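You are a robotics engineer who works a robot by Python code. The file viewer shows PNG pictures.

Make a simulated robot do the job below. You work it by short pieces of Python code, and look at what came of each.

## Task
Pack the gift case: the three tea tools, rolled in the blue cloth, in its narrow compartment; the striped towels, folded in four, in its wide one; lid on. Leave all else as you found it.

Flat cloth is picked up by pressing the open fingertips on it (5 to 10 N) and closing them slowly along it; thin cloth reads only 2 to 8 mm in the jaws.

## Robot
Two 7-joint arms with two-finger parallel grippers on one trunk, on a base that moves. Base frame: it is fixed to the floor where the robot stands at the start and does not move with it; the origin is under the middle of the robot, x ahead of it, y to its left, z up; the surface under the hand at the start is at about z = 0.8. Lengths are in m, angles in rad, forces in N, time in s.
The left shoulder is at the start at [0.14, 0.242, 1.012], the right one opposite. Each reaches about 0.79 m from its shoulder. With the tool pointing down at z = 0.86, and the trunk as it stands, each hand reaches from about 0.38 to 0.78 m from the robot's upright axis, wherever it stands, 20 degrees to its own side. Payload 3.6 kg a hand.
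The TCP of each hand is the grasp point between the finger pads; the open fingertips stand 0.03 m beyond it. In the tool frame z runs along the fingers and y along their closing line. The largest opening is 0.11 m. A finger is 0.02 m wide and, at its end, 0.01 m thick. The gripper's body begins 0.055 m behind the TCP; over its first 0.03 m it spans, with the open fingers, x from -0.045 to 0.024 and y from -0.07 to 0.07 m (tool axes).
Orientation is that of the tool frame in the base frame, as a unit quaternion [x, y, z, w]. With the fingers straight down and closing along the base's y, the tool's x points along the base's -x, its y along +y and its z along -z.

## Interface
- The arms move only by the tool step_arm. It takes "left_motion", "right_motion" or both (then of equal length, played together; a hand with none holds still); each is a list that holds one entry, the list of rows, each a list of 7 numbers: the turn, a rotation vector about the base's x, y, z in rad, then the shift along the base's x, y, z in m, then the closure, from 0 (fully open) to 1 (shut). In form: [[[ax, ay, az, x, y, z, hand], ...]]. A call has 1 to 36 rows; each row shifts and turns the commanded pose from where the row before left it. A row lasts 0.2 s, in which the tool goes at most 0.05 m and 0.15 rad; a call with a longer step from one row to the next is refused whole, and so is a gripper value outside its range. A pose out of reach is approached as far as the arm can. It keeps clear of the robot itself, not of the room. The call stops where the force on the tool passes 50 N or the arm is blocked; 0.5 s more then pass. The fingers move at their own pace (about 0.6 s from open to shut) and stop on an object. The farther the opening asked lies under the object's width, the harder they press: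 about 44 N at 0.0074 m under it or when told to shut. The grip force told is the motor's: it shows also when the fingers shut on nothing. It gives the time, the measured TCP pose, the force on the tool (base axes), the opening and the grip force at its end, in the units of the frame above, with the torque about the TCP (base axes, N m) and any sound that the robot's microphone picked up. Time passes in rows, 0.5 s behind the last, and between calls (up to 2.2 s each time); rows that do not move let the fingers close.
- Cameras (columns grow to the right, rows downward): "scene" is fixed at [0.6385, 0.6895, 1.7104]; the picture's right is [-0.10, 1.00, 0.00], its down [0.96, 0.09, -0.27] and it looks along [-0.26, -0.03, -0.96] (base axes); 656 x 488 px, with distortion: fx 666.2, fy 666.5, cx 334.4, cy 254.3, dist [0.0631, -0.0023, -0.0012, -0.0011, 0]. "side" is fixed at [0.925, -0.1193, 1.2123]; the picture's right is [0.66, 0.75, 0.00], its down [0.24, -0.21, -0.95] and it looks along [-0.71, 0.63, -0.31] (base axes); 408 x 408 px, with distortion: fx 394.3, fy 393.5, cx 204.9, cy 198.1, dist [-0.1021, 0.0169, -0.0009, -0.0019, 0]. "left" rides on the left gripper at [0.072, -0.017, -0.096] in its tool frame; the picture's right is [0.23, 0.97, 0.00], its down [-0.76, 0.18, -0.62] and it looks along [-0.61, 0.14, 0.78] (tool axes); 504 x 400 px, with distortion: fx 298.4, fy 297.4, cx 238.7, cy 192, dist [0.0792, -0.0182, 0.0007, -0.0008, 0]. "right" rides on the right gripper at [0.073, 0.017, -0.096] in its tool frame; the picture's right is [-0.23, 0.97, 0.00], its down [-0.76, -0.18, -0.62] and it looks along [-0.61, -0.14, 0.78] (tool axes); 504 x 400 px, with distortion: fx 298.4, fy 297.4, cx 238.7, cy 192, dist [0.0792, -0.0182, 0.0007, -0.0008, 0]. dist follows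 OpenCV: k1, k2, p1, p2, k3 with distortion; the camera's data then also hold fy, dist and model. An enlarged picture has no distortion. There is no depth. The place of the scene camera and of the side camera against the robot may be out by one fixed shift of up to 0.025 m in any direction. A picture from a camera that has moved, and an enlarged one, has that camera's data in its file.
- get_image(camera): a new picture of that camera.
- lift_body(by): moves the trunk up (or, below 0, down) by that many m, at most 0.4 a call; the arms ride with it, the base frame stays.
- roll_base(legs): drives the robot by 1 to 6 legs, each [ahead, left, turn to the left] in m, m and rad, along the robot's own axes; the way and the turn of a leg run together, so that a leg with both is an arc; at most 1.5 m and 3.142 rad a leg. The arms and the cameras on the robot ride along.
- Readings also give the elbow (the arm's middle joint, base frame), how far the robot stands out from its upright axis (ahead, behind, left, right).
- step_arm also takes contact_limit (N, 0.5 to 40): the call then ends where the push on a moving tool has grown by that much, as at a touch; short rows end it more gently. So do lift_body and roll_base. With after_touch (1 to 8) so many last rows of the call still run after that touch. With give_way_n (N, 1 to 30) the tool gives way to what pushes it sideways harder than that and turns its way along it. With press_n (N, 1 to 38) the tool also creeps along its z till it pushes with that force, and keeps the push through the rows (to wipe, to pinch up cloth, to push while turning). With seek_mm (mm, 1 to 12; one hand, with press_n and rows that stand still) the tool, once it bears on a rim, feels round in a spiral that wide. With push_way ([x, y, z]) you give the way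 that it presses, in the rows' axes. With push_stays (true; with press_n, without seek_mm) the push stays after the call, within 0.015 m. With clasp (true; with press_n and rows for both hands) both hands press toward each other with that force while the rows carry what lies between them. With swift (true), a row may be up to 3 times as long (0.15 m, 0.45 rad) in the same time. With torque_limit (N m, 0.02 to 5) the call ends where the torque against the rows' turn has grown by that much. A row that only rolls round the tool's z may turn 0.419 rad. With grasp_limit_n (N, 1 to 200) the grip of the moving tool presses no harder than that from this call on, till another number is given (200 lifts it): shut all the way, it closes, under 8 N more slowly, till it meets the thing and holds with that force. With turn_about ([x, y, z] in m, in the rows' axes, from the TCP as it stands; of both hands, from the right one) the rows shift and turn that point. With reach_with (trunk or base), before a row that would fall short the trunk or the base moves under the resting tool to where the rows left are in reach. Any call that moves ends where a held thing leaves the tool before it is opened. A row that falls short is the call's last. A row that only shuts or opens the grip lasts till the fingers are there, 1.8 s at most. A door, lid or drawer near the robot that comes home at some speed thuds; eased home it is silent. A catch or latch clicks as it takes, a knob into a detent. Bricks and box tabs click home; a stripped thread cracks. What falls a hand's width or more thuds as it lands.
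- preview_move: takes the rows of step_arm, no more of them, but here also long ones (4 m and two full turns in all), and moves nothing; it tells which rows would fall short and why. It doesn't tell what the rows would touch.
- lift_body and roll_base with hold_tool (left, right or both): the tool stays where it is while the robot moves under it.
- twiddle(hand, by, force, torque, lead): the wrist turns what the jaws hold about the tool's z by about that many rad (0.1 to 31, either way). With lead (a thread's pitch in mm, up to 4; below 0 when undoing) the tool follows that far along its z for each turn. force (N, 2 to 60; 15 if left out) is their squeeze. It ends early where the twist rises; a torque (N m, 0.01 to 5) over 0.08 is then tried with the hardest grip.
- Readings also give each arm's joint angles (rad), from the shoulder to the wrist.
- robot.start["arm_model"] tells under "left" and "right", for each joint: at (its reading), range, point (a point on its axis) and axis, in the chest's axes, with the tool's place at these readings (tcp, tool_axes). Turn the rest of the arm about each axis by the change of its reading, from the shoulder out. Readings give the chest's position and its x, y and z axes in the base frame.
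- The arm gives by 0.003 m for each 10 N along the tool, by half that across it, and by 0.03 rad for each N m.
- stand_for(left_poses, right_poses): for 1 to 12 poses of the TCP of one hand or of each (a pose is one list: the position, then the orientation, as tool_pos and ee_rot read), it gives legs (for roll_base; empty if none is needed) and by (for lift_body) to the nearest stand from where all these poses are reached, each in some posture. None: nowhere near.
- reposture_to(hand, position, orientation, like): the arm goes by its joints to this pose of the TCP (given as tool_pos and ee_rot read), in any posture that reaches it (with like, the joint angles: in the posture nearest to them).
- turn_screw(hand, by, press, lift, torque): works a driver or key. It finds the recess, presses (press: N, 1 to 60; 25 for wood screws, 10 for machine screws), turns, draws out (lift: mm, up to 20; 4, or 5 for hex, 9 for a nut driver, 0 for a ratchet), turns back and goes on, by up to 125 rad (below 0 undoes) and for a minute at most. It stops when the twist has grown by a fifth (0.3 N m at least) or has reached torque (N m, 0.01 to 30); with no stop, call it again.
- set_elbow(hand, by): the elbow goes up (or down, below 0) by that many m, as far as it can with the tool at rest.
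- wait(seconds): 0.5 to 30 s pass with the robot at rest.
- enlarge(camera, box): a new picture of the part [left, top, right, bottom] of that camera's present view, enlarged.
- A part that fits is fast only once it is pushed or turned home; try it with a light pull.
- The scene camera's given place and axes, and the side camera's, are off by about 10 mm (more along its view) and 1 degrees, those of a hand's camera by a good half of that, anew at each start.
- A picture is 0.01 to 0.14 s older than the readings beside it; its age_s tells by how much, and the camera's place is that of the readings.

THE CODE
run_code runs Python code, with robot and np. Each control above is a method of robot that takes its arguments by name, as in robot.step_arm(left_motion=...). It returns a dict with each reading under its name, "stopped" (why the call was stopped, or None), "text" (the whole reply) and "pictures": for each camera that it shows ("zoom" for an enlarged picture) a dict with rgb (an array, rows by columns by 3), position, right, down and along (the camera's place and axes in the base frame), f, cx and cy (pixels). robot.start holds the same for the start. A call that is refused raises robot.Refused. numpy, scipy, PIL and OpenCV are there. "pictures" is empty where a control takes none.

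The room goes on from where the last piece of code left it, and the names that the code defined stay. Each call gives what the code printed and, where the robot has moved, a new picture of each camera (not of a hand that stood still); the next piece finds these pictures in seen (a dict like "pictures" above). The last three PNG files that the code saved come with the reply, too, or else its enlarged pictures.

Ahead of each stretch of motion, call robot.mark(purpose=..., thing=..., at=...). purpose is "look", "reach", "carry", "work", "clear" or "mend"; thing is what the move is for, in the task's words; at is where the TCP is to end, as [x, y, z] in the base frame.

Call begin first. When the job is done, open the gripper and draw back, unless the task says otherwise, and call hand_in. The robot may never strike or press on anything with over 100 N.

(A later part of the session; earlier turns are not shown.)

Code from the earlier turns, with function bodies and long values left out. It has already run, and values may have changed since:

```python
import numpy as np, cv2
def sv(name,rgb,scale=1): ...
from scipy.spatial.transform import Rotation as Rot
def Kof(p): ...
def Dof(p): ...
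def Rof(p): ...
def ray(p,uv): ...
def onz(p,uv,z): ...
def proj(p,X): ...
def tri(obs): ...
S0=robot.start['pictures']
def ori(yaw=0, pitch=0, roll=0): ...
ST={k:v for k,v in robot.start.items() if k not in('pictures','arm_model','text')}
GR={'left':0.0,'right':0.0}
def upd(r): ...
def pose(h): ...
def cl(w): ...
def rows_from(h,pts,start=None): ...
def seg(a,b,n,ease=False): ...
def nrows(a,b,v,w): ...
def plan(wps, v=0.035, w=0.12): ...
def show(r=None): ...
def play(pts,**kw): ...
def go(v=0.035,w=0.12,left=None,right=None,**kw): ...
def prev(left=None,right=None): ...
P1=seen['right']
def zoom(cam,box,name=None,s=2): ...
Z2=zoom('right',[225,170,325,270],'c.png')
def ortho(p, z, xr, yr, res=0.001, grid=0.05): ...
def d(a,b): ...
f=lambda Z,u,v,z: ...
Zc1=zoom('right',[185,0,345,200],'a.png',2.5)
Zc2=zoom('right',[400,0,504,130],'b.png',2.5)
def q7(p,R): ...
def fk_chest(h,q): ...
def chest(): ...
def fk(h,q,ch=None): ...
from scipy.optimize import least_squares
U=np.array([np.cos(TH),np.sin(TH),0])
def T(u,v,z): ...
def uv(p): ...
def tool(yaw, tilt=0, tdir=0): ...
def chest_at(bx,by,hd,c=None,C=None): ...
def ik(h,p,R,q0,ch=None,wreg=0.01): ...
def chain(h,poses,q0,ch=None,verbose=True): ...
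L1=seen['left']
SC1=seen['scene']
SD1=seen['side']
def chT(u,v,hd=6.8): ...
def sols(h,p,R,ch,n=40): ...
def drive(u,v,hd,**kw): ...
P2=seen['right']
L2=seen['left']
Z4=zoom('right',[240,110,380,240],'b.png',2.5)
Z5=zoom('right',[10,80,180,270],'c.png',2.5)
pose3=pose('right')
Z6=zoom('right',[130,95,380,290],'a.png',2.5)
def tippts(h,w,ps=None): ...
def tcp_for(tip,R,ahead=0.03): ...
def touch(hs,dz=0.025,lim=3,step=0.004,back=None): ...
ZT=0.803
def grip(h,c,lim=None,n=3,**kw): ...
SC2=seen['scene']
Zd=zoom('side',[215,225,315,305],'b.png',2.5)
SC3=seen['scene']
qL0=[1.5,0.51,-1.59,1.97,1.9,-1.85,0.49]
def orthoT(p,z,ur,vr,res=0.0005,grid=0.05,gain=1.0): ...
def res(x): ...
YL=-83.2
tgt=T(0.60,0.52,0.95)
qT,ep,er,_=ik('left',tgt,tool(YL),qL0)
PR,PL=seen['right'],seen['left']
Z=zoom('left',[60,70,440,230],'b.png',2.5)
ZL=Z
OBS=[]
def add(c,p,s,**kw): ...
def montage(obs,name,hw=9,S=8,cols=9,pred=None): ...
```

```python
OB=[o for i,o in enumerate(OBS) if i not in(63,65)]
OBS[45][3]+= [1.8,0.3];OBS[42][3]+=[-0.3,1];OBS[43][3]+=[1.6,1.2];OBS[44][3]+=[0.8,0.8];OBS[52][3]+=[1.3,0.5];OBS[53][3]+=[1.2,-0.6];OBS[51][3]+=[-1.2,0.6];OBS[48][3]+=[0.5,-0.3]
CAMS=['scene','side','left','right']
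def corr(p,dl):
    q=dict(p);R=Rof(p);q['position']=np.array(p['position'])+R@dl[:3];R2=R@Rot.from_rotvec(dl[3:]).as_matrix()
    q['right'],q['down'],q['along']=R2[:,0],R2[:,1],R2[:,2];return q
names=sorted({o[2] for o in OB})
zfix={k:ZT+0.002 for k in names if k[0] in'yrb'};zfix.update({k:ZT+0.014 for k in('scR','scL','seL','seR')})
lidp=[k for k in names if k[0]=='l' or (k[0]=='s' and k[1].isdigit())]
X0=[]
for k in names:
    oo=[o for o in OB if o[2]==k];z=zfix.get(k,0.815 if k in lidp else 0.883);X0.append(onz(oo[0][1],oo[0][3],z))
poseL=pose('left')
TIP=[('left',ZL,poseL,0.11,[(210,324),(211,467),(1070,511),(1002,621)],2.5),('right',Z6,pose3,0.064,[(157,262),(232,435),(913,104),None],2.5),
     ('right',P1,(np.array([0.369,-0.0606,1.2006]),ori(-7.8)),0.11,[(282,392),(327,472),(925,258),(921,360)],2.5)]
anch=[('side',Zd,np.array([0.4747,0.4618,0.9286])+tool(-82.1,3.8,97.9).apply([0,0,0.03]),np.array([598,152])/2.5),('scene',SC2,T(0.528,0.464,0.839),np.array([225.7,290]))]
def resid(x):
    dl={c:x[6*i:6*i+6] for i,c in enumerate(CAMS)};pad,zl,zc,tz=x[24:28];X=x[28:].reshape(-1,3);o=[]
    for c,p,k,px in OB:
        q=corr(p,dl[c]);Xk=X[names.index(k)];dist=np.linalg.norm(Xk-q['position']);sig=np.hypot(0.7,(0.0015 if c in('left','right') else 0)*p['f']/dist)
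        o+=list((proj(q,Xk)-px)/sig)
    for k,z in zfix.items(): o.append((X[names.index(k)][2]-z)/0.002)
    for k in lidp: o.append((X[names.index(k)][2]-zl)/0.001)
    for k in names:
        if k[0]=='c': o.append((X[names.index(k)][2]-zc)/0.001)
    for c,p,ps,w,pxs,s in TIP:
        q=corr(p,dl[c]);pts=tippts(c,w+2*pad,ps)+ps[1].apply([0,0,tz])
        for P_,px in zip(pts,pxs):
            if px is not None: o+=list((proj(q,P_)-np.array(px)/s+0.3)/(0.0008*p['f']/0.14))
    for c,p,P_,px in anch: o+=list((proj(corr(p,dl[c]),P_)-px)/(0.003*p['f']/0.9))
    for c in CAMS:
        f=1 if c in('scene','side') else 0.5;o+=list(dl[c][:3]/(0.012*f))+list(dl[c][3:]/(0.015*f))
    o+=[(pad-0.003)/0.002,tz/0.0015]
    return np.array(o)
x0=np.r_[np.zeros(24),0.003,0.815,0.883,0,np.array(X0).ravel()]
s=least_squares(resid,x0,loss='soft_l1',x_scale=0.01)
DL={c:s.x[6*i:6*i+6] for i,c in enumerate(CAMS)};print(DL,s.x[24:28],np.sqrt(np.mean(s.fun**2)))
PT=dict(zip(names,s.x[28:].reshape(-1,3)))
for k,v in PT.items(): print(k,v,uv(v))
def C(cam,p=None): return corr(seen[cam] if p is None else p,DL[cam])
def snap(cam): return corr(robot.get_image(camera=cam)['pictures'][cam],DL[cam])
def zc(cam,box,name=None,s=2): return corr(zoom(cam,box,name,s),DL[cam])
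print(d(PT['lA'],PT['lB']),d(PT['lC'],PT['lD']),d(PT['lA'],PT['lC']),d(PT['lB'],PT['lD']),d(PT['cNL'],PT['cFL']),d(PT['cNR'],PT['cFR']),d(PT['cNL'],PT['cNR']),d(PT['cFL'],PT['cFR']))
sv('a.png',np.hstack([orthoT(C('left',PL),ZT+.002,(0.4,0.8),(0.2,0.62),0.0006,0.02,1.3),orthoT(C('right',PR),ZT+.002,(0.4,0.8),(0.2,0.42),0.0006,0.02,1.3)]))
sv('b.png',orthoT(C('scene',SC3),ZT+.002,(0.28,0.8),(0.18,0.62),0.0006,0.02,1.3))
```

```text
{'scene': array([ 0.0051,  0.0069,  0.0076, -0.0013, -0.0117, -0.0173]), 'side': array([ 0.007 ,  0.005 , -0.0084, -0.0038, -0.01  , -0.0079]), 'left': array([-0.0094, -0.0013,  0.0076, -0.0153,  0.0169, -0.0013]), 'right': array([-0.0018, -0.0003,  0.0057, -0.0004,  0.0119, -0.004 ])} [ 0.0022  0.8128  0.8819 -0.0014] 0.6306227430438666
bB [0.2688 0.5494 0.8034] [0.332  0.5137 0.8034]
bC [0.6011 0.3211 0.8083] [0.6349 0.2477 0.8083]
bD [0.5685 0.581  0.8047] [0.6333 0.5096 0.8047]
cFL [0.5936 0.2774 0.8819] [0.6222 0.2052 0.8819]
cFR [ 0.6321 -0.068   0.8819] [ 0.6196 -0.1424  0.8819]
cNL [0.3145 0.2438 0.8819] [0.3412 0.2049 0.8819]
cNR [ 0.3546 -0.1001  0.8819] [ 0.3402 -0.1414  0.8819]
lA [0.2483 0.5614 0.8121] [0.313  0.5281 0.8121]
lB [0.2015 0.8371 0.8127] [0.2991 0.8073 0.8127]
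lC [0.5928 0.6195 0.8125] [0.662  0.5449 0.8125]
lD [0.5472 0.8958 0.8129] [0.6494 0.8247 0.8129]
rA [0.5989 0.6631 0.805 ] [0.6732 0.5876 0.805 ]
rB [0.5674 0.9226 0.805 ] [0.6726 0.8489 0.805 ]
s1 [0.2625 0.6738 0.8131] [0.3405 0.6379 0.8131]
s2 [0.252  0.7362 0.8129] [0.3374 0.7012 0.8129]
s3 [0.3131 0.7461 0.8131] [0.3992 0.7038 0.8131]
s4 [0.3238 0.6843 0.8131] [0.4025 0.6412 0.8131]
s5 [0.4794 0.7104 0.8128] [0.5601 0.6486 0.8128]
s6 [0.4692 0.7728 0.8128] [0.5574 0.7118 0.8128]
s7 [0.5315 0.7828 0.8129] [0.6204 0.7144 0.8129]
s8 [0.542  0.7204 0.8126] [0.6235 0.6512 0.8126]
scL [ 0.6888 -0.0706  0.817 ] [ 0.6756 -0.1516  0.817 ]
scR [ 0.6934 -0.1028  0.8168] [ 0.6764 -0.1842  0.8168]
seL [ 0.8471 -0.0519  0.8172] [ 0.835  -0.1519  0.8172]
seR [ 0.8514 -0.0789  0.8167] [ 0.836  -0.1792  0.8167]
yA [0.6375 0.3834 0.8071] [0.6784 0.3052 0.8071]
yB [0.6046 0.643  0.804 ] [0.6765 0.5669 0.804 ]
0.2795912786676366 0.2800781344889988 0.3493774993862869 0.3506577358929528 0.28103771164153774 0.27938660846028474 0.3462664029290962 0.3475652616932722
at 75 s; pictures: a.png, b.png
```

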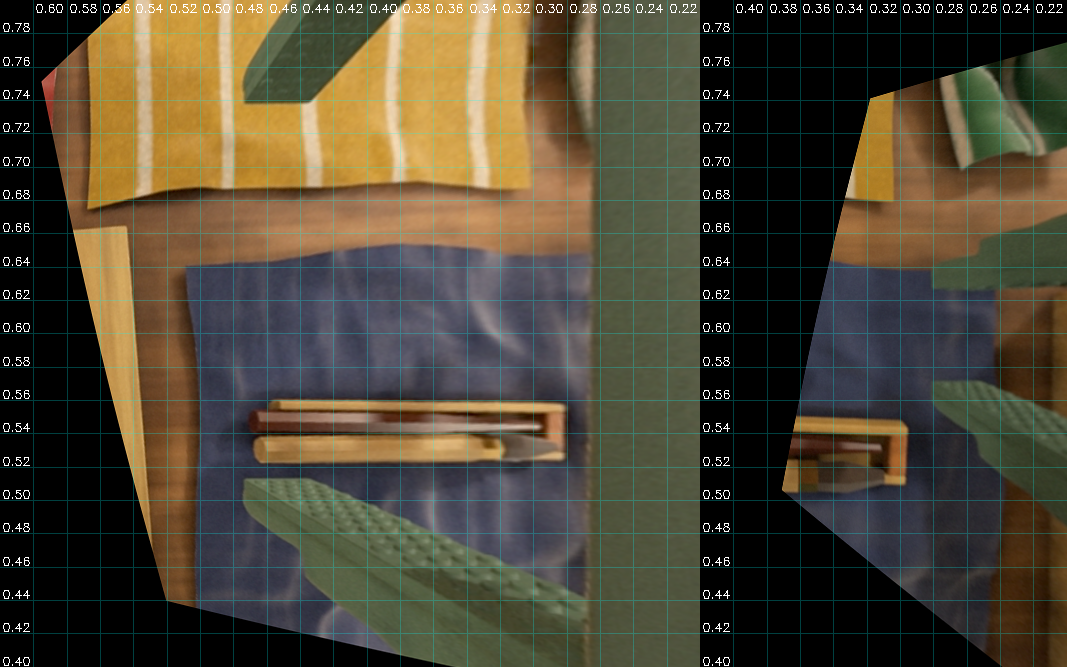

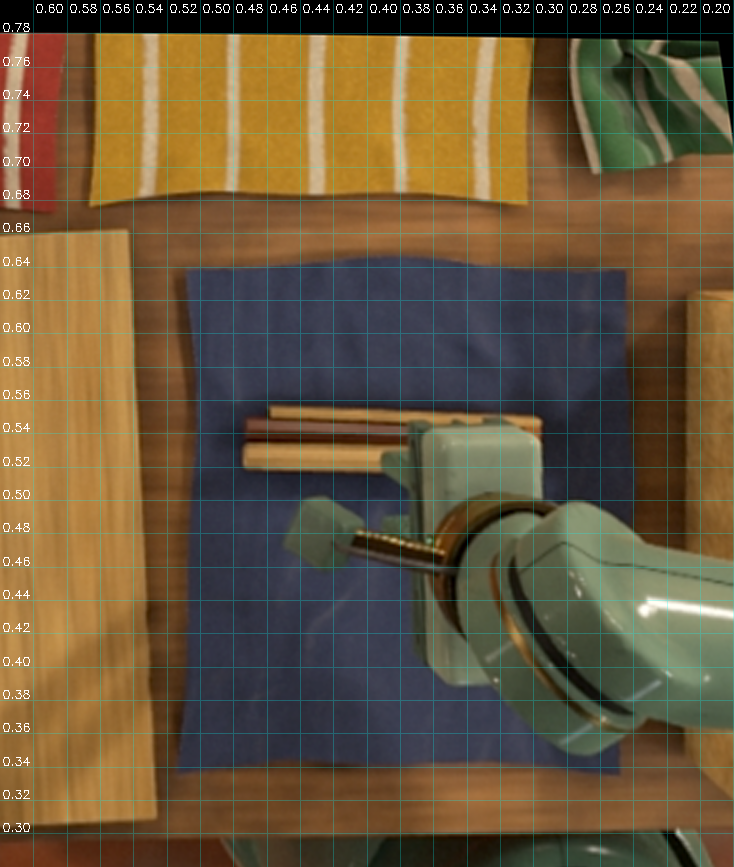

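```python
def pinch(dirs,w0,press=7,n=6,keep=True):
    # dirs: hand -> unit vector toward the finger that shall stand still (or None)
    a={}
    for h,dv in dirs.items():
        rows=[[0,0,0,0,0,0,cl(w0)]]*3
        for i in range(1,n+1):
            s=np.zeros(3) if dv is None else np.array(dv)*(w0-0.004)/2/n
            rows=rows+[[0,0,0,*map(float,s),cl(w0*(1-i/n))]]
        rows=rows+[[0,0,0,0,0,0,1.0]]*1
        a[h+'_motion']=[rows];GR[h]=1.0
    r=upd(robot.step_arm(**a,press_n=press))
    print('>>',[l for l in r['text'].split('\n') if not any(l.startswith(s) for s in('left_','right_','time','trunk travel','robot x','stands out','chest'))])
    return r
def showT():
    for h in('left','right'):
        p,R=pose(h);print(h,'uvz',uv(p),'tip',uv(p+R.apply([0,0,0.03])),'F',ST[h+'_wrist_force'],'w',ST[h+'_grip_width'],'gf',ST[h+'_grip_force'],'elb',ST[h+'_elbow'],'q',ST[h+'_joint angles'])
    print('t',ST['time'],'stopped',ST.get('stopped'))
Ry=tool(YL);zc0=ZT+0.03
robot.mark(purpose='reach',thing='the blue cloth',at=T(0.620,0.462,zc0).tolist())
go(v=[0.03,0.02],left=[(T(0.618,0.47,0.875),Ry,cl(0.036)),(T(0.620,0.462,zc0+0.008),Ry,cl(0.036))],right=[(T(0.615,0.293,0.865),Ry,cl(0.036)),(T(0.617,0.292,zc0+0.008),Ry,cl(0.036))],grasp_limit_n=200)
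showT()
r=upd(robot.step_arm(left_motion=[[[0,0,0,0,0,-0.002,GR['left']]]*6],right_motion=[[[0,0,0,0,0,-0.002,GR['right']]]*6],contact_limit=2.5));print(r['stopped']);showT()
```

```text
>> left joints allow a turn about the tool's z of: [3.142, -3.491] | right joints allow a turn about the tool's z of: [4.363, -2.094]
left uvz [0.6201 0.462  0.8424] tip [0.6199 0.462  0.8124] F [0.1, 0.1, -0.1] w 0.0359 gf 0.1 elb [0.3659, 0.7452, 1.0541] q [1.466, 0.318, -1.466, 1.37, 1.887, -1.852, 0.059]
right uvz [0.6162 0.292  0.8413] tip [0.6163 0.2919 0.8113] F [-0.3, 0.6, -0.2] w 0.0355 gf 0.0 elb [0.4469, 0.112, 1.093] q [1.618, 0.368, -1.707, 1.428, -2.175, 1.639, -0.977]
t 76.9 stopped None
stopped in row 6 (right hand): the force on the tool changed by as much as was asked; the commanded pose now lies on the row's line, as far along as the tool got
left uvz [0.6188 0.4617 0.8347] tip [0.6186 0.4617 0.8047] F [-0.3, 0.0, 0.2] w 0.0359 gf 0.2 elb [0.3652, 0.744, 1.0492] q [1.45, 0.314, -1.468, 1.363, 1.868, -1.838, 0.049]
right uvz [0.6167 0.2922 0.8343] tip [0.6169 0.2921 0.8043] F [-0.4, -0.3, 1.2] w 0.0355 gf 0.0 elb [0.447, 0.113, 1.0892] q [1.606, 0.361, -1.71, 1.414, -2.178, 1.625, -0.977]
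t 78.5 stopped stopped in row 6 (right hand): the force on the tool changed by as much as was asked; the commanded pose now lies on the row's line, as far along as the tool got
at 79 s; pictures: scene, right, left, side
```

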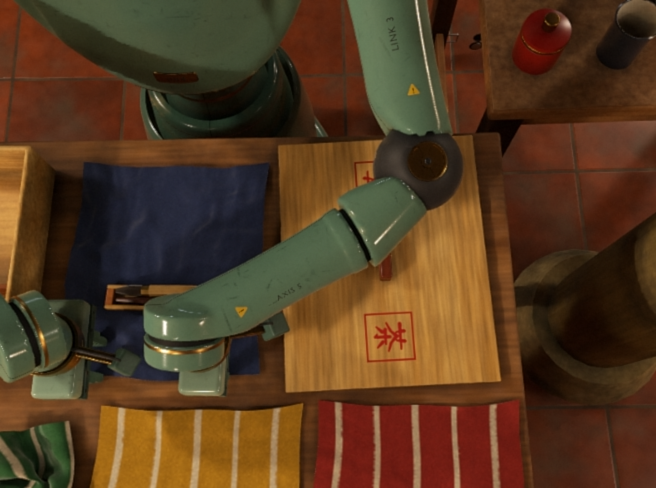

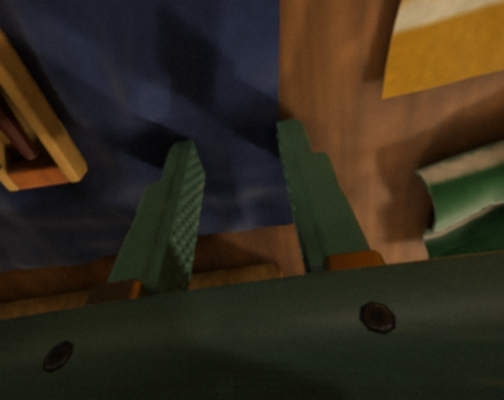

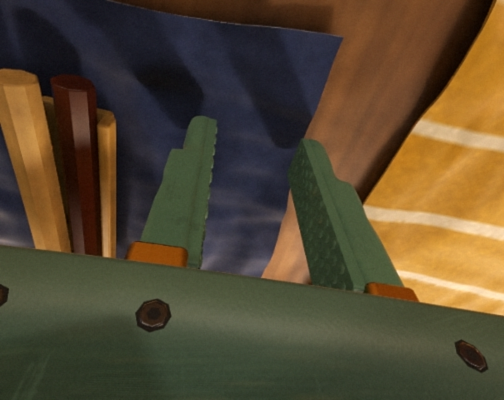

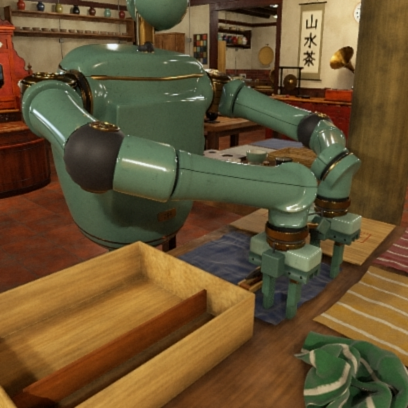

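```python
robot.mark(purpose='work',thing='the blue cloth',at=T(0.603,0.462,zc0).tolist())
pinch({'left':-U,'right':-U},0.036);showT()
zc('left',[130,60,400,270],'a.png',2);zc('right',[110,60,380,270],'b.png',2);zc('side',[230,240,370,340],'c.png',2.5);
```

```text
>> ["left joints allow a turn about the tool's z of: [3.142, -2.967]", "right joints allow a turn about the tool's z of: [4.189, -2.094]"]
left uvz [0.6046 0.4617 0.8263] tip [0.6047 0.4615 0.7963] F [1.4, 0.0, 8.2] w 0.0016 gf 43.3 elb [0.3599, 0.7519, 1.0441] q [1.429, 0.342, -1.48, 1.438, 1.834, -1.815, 0.094]
right uvz [0.6017 0.2923 0.834 ] tip [0.602  0.2923 0.804 ] F [1.9, 1.2, 7.1] w 0.0074 gf 7.2 elb [0.4451, 0.1037, 1.088] q [1.602, 0.391, -1.712, 1.496, -2.197, 1.621, -0.925]
t 80.8 stopped None
at 81 s; pictures: scene, right, left, side, a.png, b.png, c.png
```

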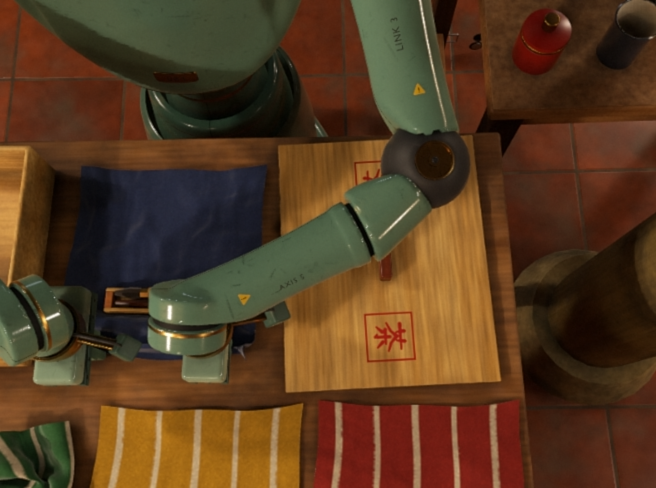

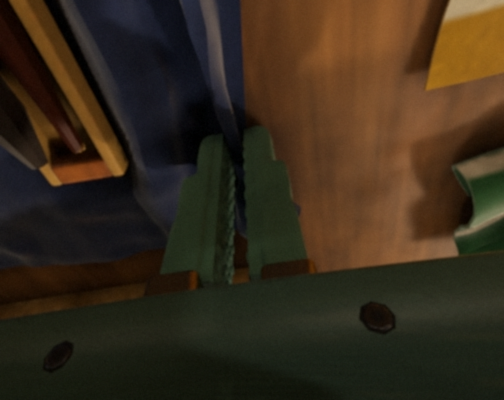

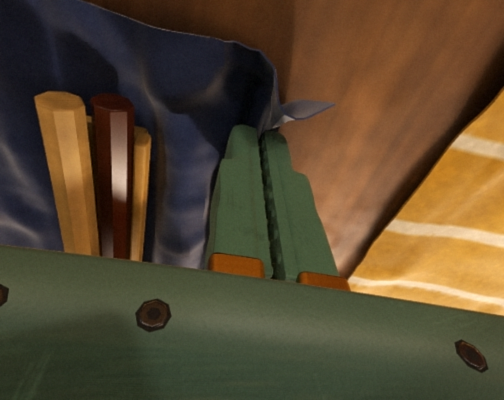

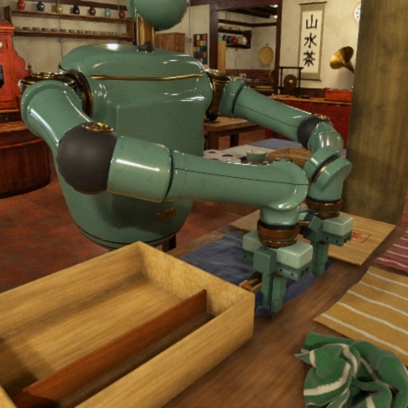

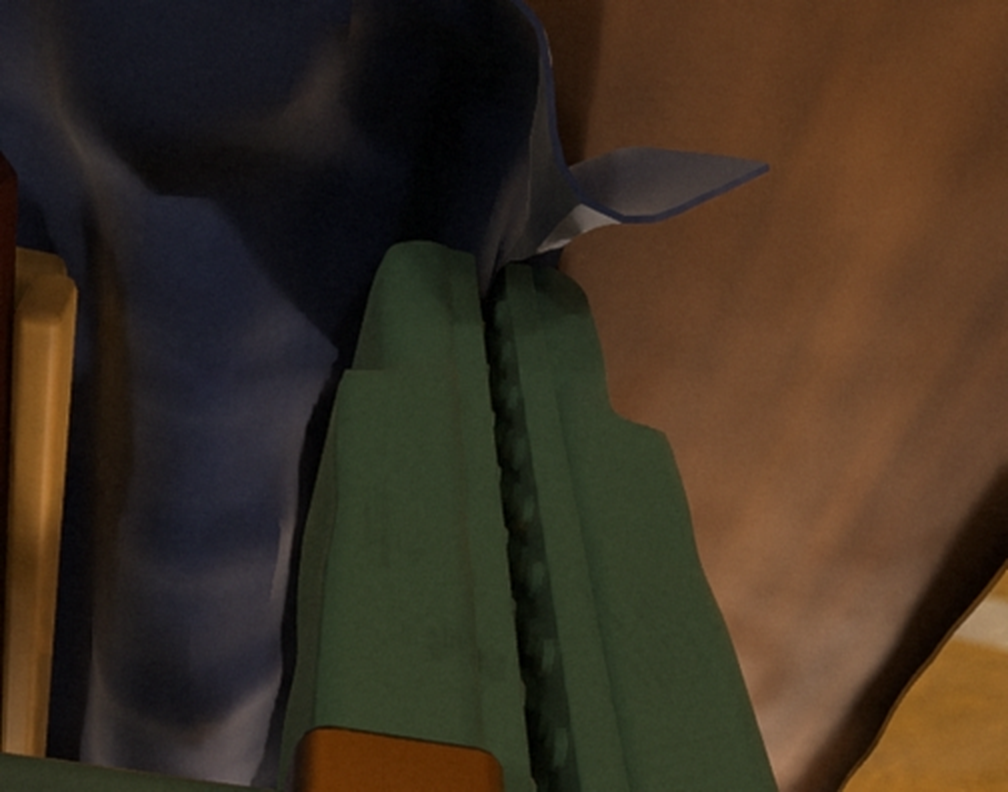

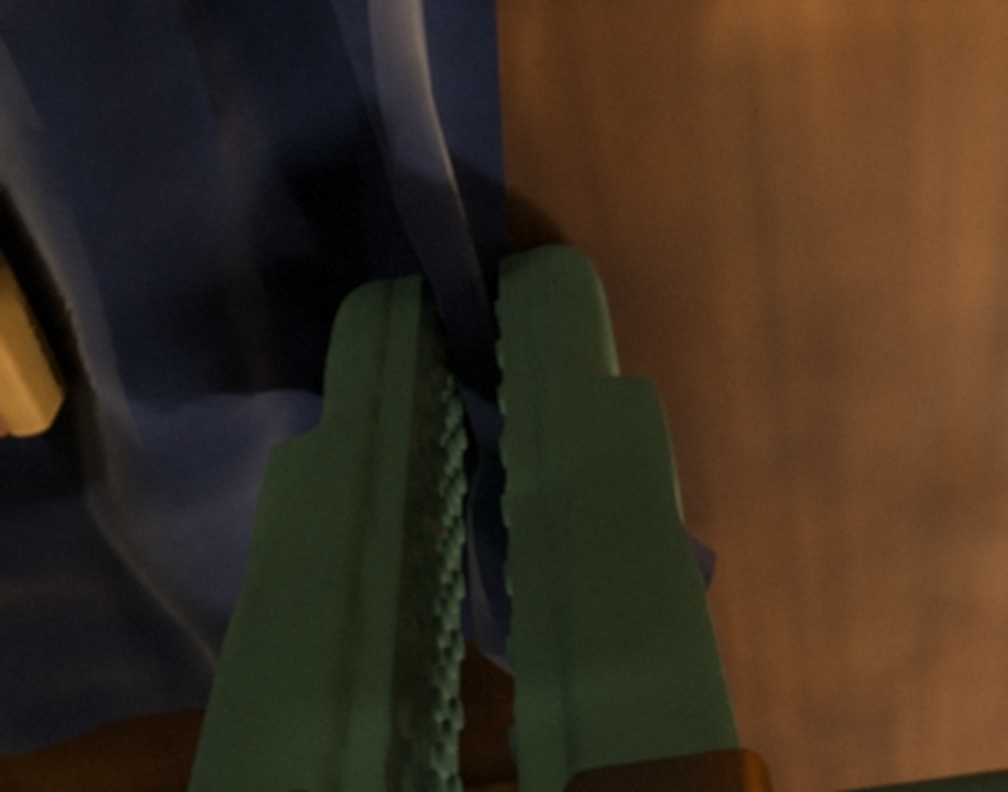

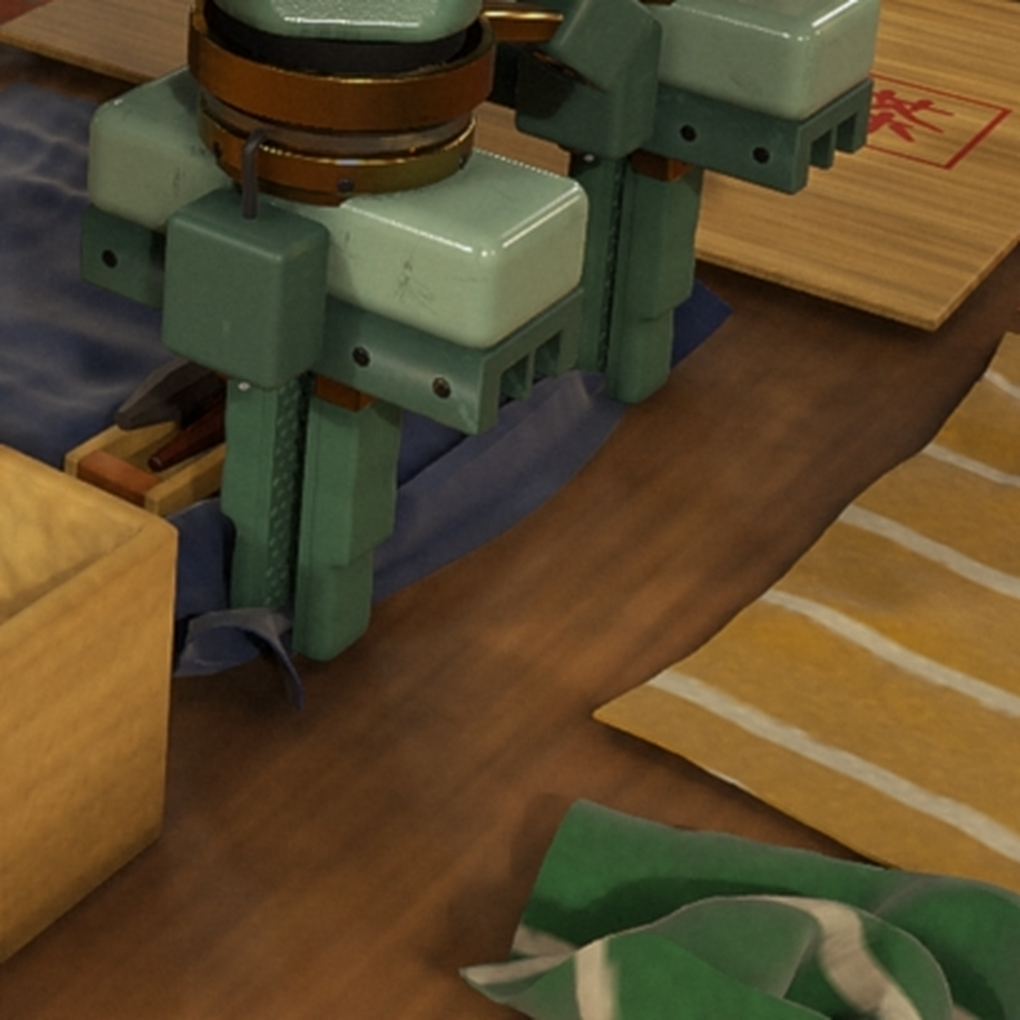

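```python
ZH={'left':0.7985,'right':0.8040}
def tipw(h,u,v,hgt,R,g=None): return (tcp_for(T(u,v,ZH[h]+hgt),R),R,g)
def Ru(t): return tool(YL,abs(t),6.8 if t>=0 else 186.8)
path=[(0.600,0.012,0),(0.590,0.034,5),(0.568,0.050,13),(0.540,0.049,21),(0.517,0.041,27)]
robot.mark(purpose='work',thing='the blue cloth',at=T(0.505,0.462,0.866).tolist())
go(v=0.009,w=0.08,left=[tipw('left',u+0.003,0.462,h,Ru(t),1) for u,h,t in path],right=[tipw('right',u-0.002,0.292,h,Ru(t),1) for u,h,t in path])
showT()
zc('scene',[40,200,290,390],'a.png',2);zc('side',[190,210,350,330],'c.png',2.5);
```

```text
>> left joints allow a turn about the tool's z of: [3.84, -2.269] | right joints allow a turn about the tool's z of: [3.316, -3.665]
left uvz [0.5057 0.4623 0.8627] tip [0.5191 0.4623 0.8359] F [0.4, -1.3, -0.4] w 0.0016 gf 43.4 elb [0.342, 0.7959, 1.0552] q [1.471, 0.499, -1.67, 2.194, 1.401, -1.951, 0.778]
right uvz [0.5002 0.291  0.8682] tip [0.5136 0.2911 0.8414] F [-0.4, 1.8, 0.3] w 0.0074 gf 5.9 elb [0.4392, 0.067, 1.121] q [1.73, 0.51, -1.922, 2.25, -2.81, 1.709, -0.22]
t 85.5 stopped None
at 86 s; pictures: scene, right, left, side, a.png, c.png
```

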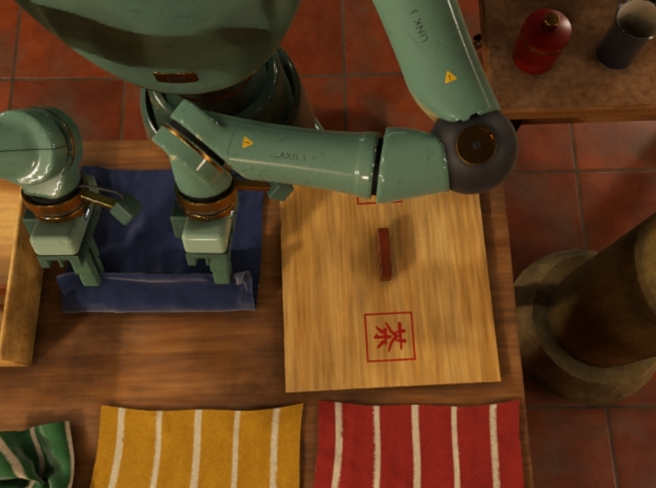

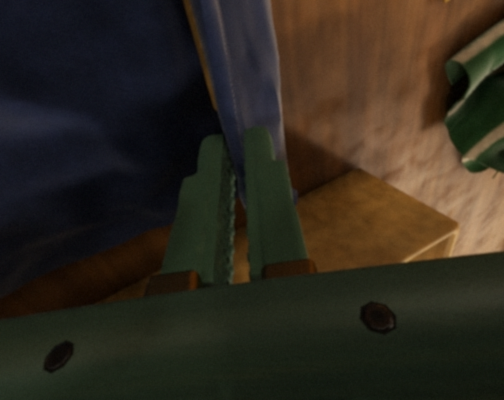

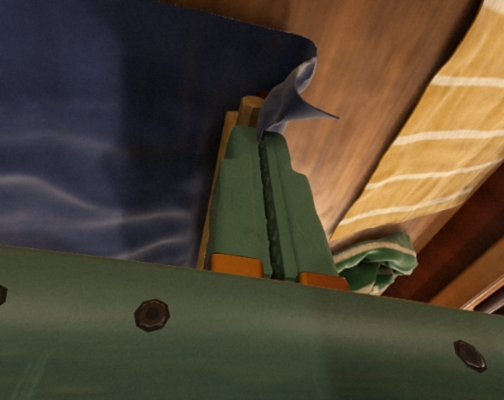

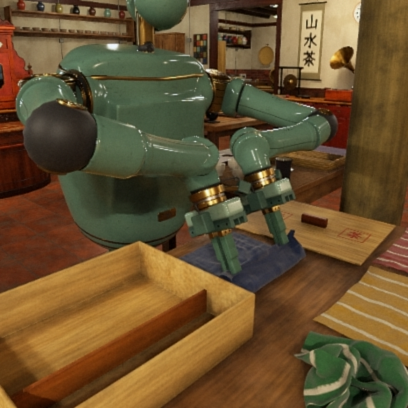

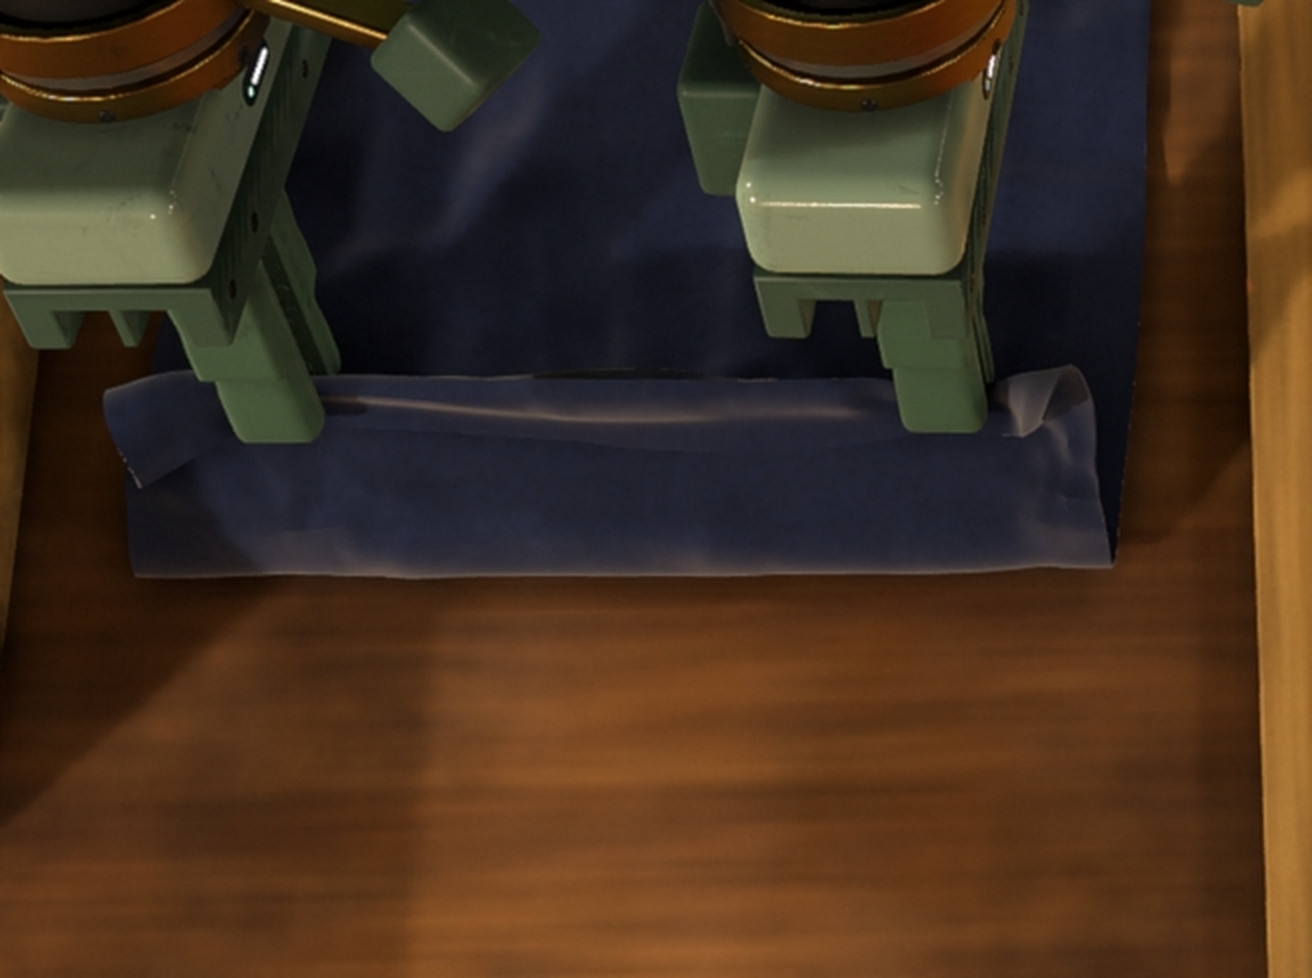

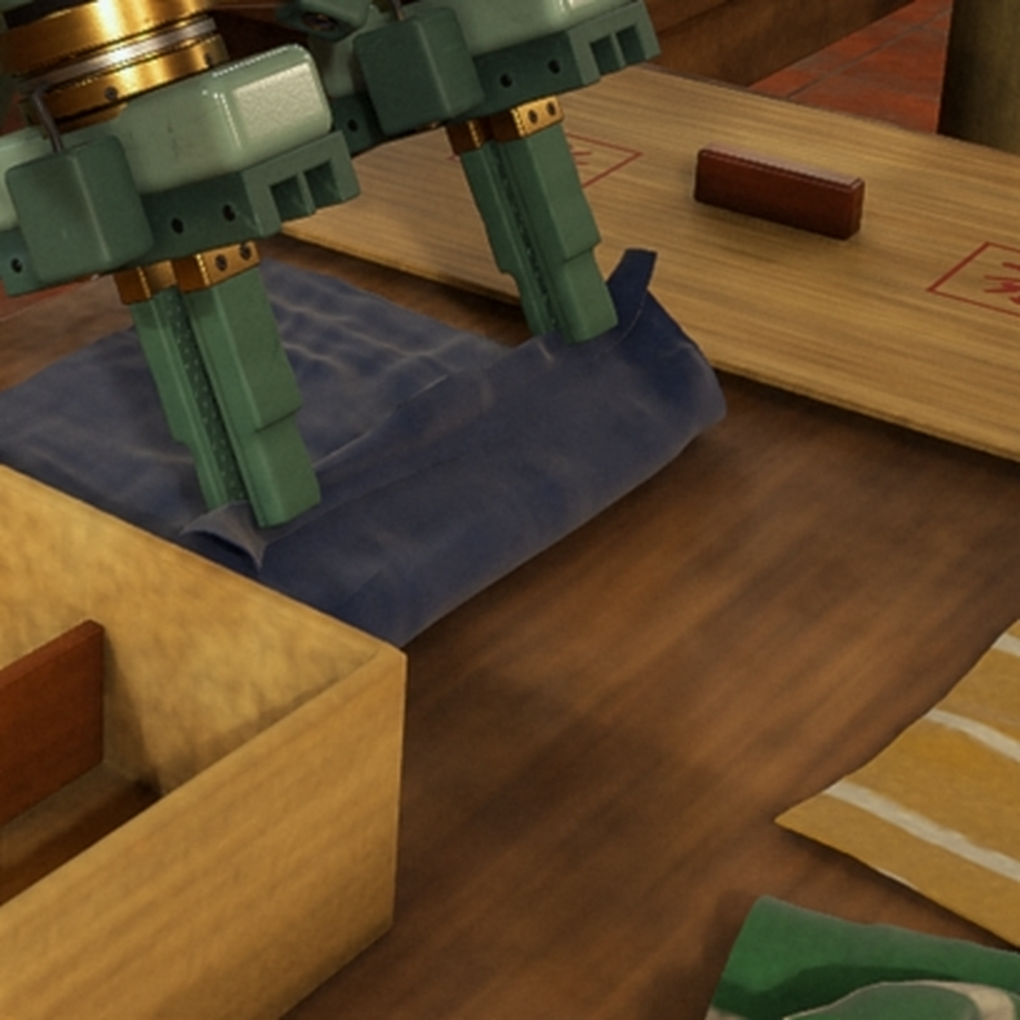

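```python
robot.mark(purpose='work',thing='the blue cloth',at=T(0.48,0.462,0.862).tolist())
path=[(0.511,0.038,27,1),(0.508,0.037,27,cl(0.02)),(0.503,0.035,26,cl(0.024)),(0.470,0.028,20,cl(0.026))]
go(v=0.007,w=0.08,left=[tipw('left',u+0.003,0.462,h,Ru(t),g) for u,h,t,g in path],right=[tipw('right',u-0.002,0.292,h,Ru(t),g) for u,h,t,g in path])
robot.mark(purpose='reach',thing='the blue cloth',at=T(0.365,0.462,0.83).tolist())
path=[(0.42,0.055,8,cl(0.03)),(0.372,0.045,0,cl(0.03))]
go(v=0.025,w=0.12,left=[tipw('left',u,0.462,h,Ru(t),g) for u,h,t,g in path],right=[tipw('right',u,0.292,h,Ru(t),g) for u,h,t,g in path])
showT()
zc('scene',[40,200,290,390],'a.png',2);zc('side',[190,210,350,330],'c.png',2.5);
sv('b.png',np.hstack([orthoT(snap('left'),ZT+.002,(0.28,0.62),(0.2,0.58),0.0006,0.02,1.3),orthoT(snap('right'),ZT+.002,(0.28,0.62),(0.2,0.42),0.0006,0.02,1.3)]))
```

```text
>> left joints allow a turn about the tool's z of: [3.84, -2.094] | right joints allow a turn about the tool's z of: [3.316, -3.665]
>> left joints allow a turn about the tool's z of: [4.189, -1.222] | right joints allow a turn about the tool's z of: [3.665, -3.316]
left uvz [0.3711 0.4619 0.8733] tip [0.3711 0.4621 0.8433] F [0.0, 0.6, -0.2] w 0.0285 gf 0.0 elb [0.351, 0.789, 1.071] q [1.532, 0.468, -1.677, 2.374, 1.902, -1.923, 0.965]
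right uvz [0.3713 0.2913 0.8788] tip [0.3713 0.2913 0.8488] F [0.6, 0.2, -0.4] w 0.0289 gf 0.0 elb [0.4391, 0.067, 1.1132] q [1.691, 0.513, -1.805, 2.417, -2.344, 1.733, -0.175]
t 89.8 stopped None
at 90 s; pictures: scene, right, left, side, a.png, c.png, b.png
```

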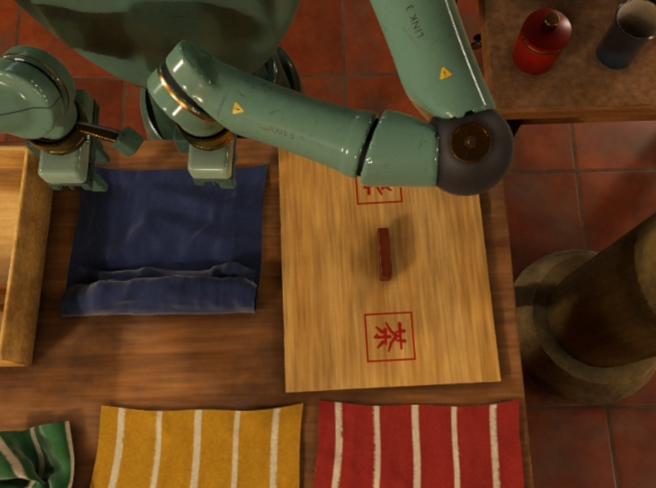

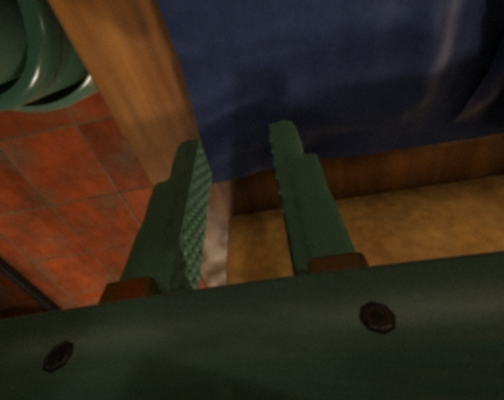

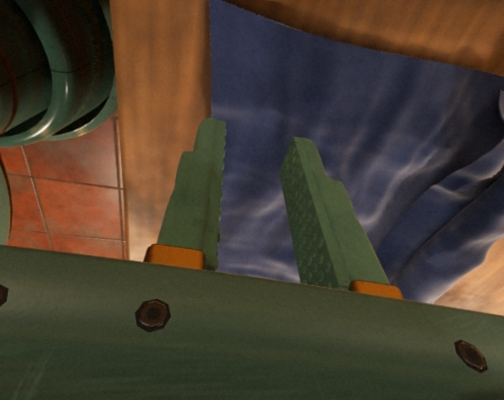

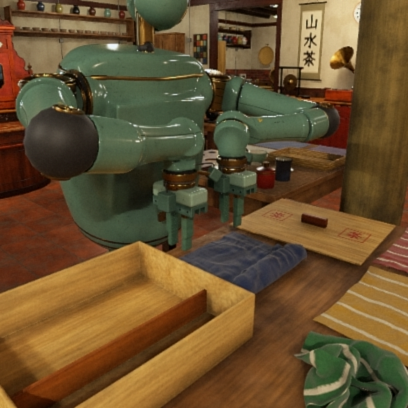

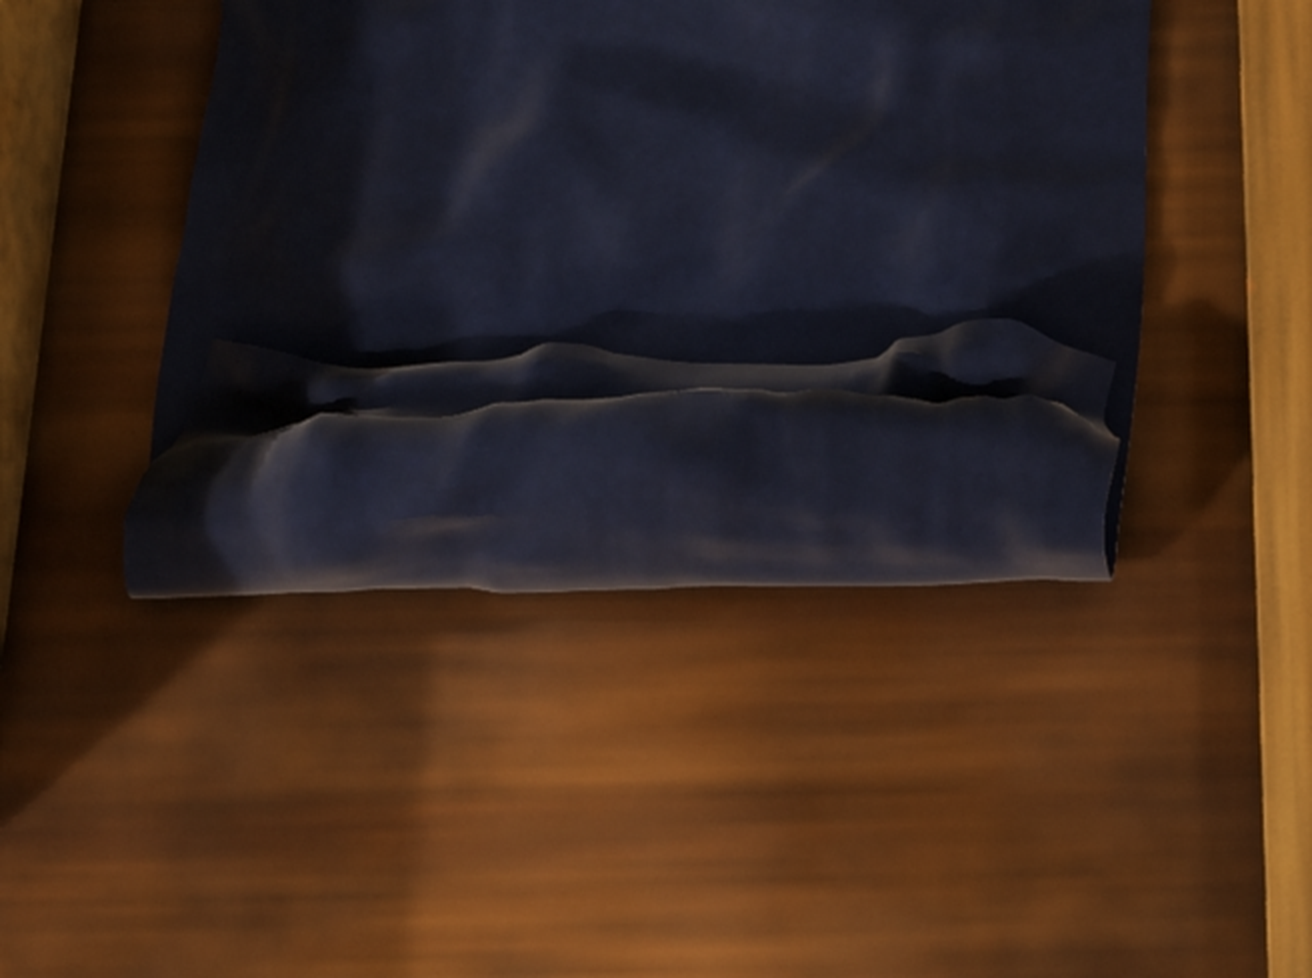

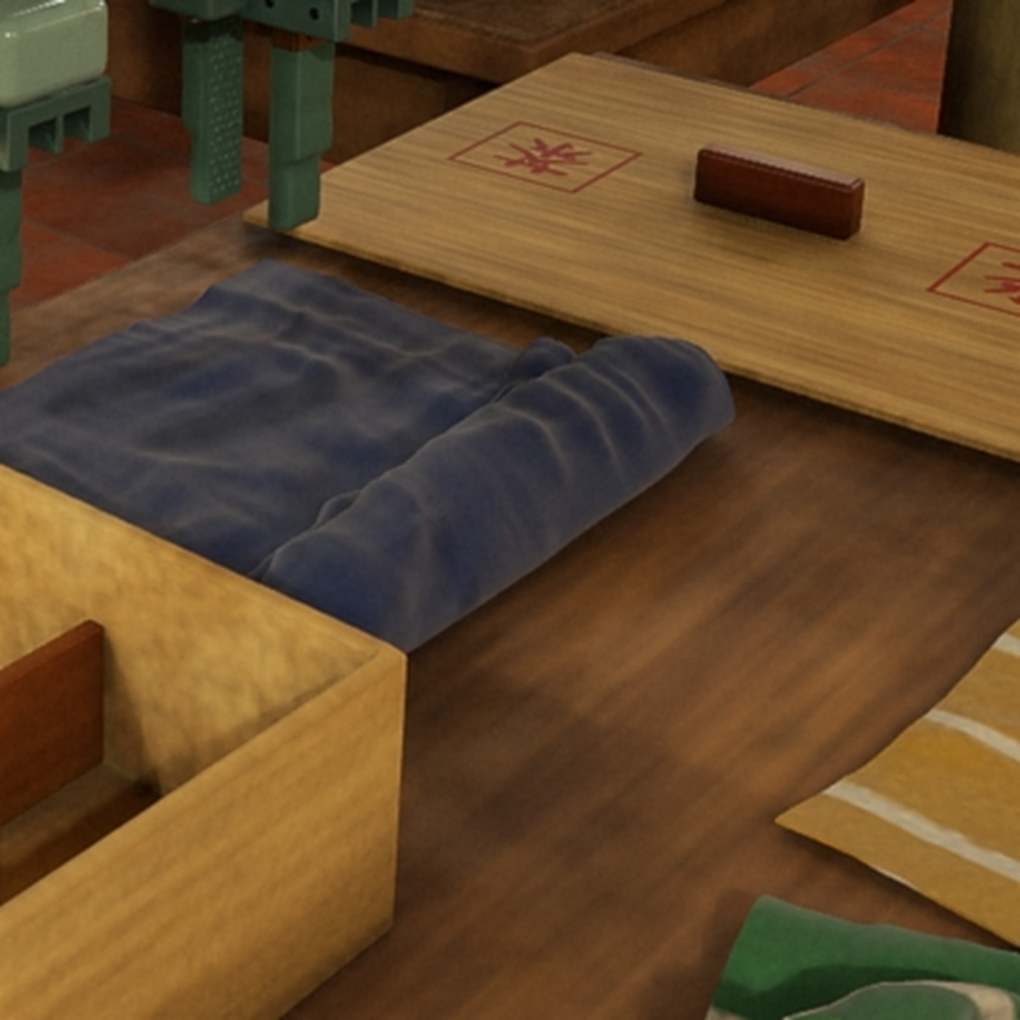

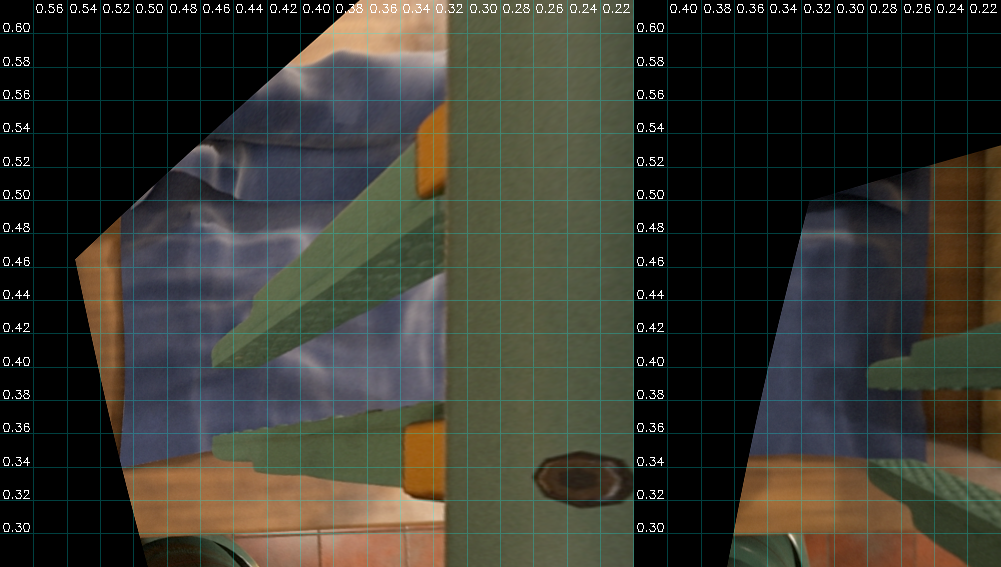

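```python
print('divider top left',[uv(x) if i==0 else x for i,x in enumerate(tri([(C('side',SD1),(617/3,869/3)),(C('right',P2),(276,68))]))])
print('divider top right',[uv(x) if i==0 else x for i,x in enumerate(tri([(C('right',Zc1),(640/2.5,656/2.5)),(C('right',Z5),(503/2.5,281/2.5))]))])
print('floor far-left corner',uv(onz(C('right',Zc2),(1100/2.5,582/2.5),0.809)),'divider foot',uv(onz(C('right',Zc2),(1102/2.5,121/2.5),0.809)))
robot.mark(purpose='reach',thing='the blue cloth',at=T(0.364,0.462,0.829).tolist())
go(v=0.015,left=[tipw('left',0.365,0.462,0.005,Ry,cl(0.03))],right=[tipw('right',0.364,0.292,0.005,Ry,cl(0.03))])
r=upd(robot.step_arm(left_motion=[[[0,0,0,0,0,-0.002,GR['left']]]*5],right_motion=[[[0,0,0,0,0,-0.002,GR['right']]]*5],contact_limit=2.5));print(r['stopped']);showT()
robot.mark(purpose='work',thing='the blue cloth',at=T(0.377,0.462,0.829).tolist())
pinch({'left':U,'right':U},0.03,n=5);showT()
zc('left',[130,60,400,270],'a.png',2);zc('right',[110,60,380,270],'b.png',2);
```

```text
divider top left [array([0.5252, 0.1986, 0.8509]), array([0.0015, 0.0015])]
divider top right [array([ 0.5231, -0.134 ,  0.855 ]), array([0.0007, 0.0007])]
floor far-left corner [0.6157 0.2005 0.809 ] divider foot [0.5233 0.2015 0.809 ]
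>> left joints allow a turn about the tool's z of: [4.014, -1.571] | right joints allow a turn about the tool's z of: [3.491, -3.665]
stopped in row 5 (left hand): the force on the tool changed by as much as was asked; the commanded pose now lies on the row's line, as far along as the tool got
left uvz [0.3655 0.4618 0.828 ] tip [0.3655 0.4618 0.798 ] F [0.1, 0.7, 1.6] w 0.0285 gf 0.1 elb [0.338, 0.789, 1.0339] q [1.405, 0.475, -1.735, 2.332, 1.724, -1.894, 0.92]
right uvz [0.3647 0.2924 0.8337] tip [0.3647 0.2923 0.8037] F [-0.3, -0.3, -0.1] w 0.0289 gf 0.0 elb [0.4371, 0.0731, 1.085] q [1.602, 0.489, -1.904, 2.375, -2.478, 1.679, -0.133]
t 92.3 stopped stopped in row 5 (left hand): the force on the tool changed by as much as was asked; the commanded pose now lies on the row's line, as far along as the tool got
>> ["left joints allow a turn about the tool's z of: [4.189, -2.094]", "right joints allow a turn about the tool's z of: [3.491, -3.491]"]
left uvz [0.3776 0.4614 0.8276] tip [0.3773 0.4613 0.7976] F [-1.6, -0.8, 6.7] w 0.0016 gf 44.2 elb [0.337, 0.792, 1.036] q [1.407, 0.487, -1.714, 2.292, 1.74, -1.876, 0.86]
right uvz [0.3763 0.2931 0.8332] tip [0.3763 0.293  0.8032] F [-2.0, 1.2, 6.6] w 0.0016 gf 43.9 elb [0.437, 0.0709, 1.0869] q [1.609, 0.496, -1.897, 2.339, -2.45, 1.663, -0.173]
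t 94.3 stopped None
at 95 s; pictures: scene, right, left, side, a.png, b.png
```

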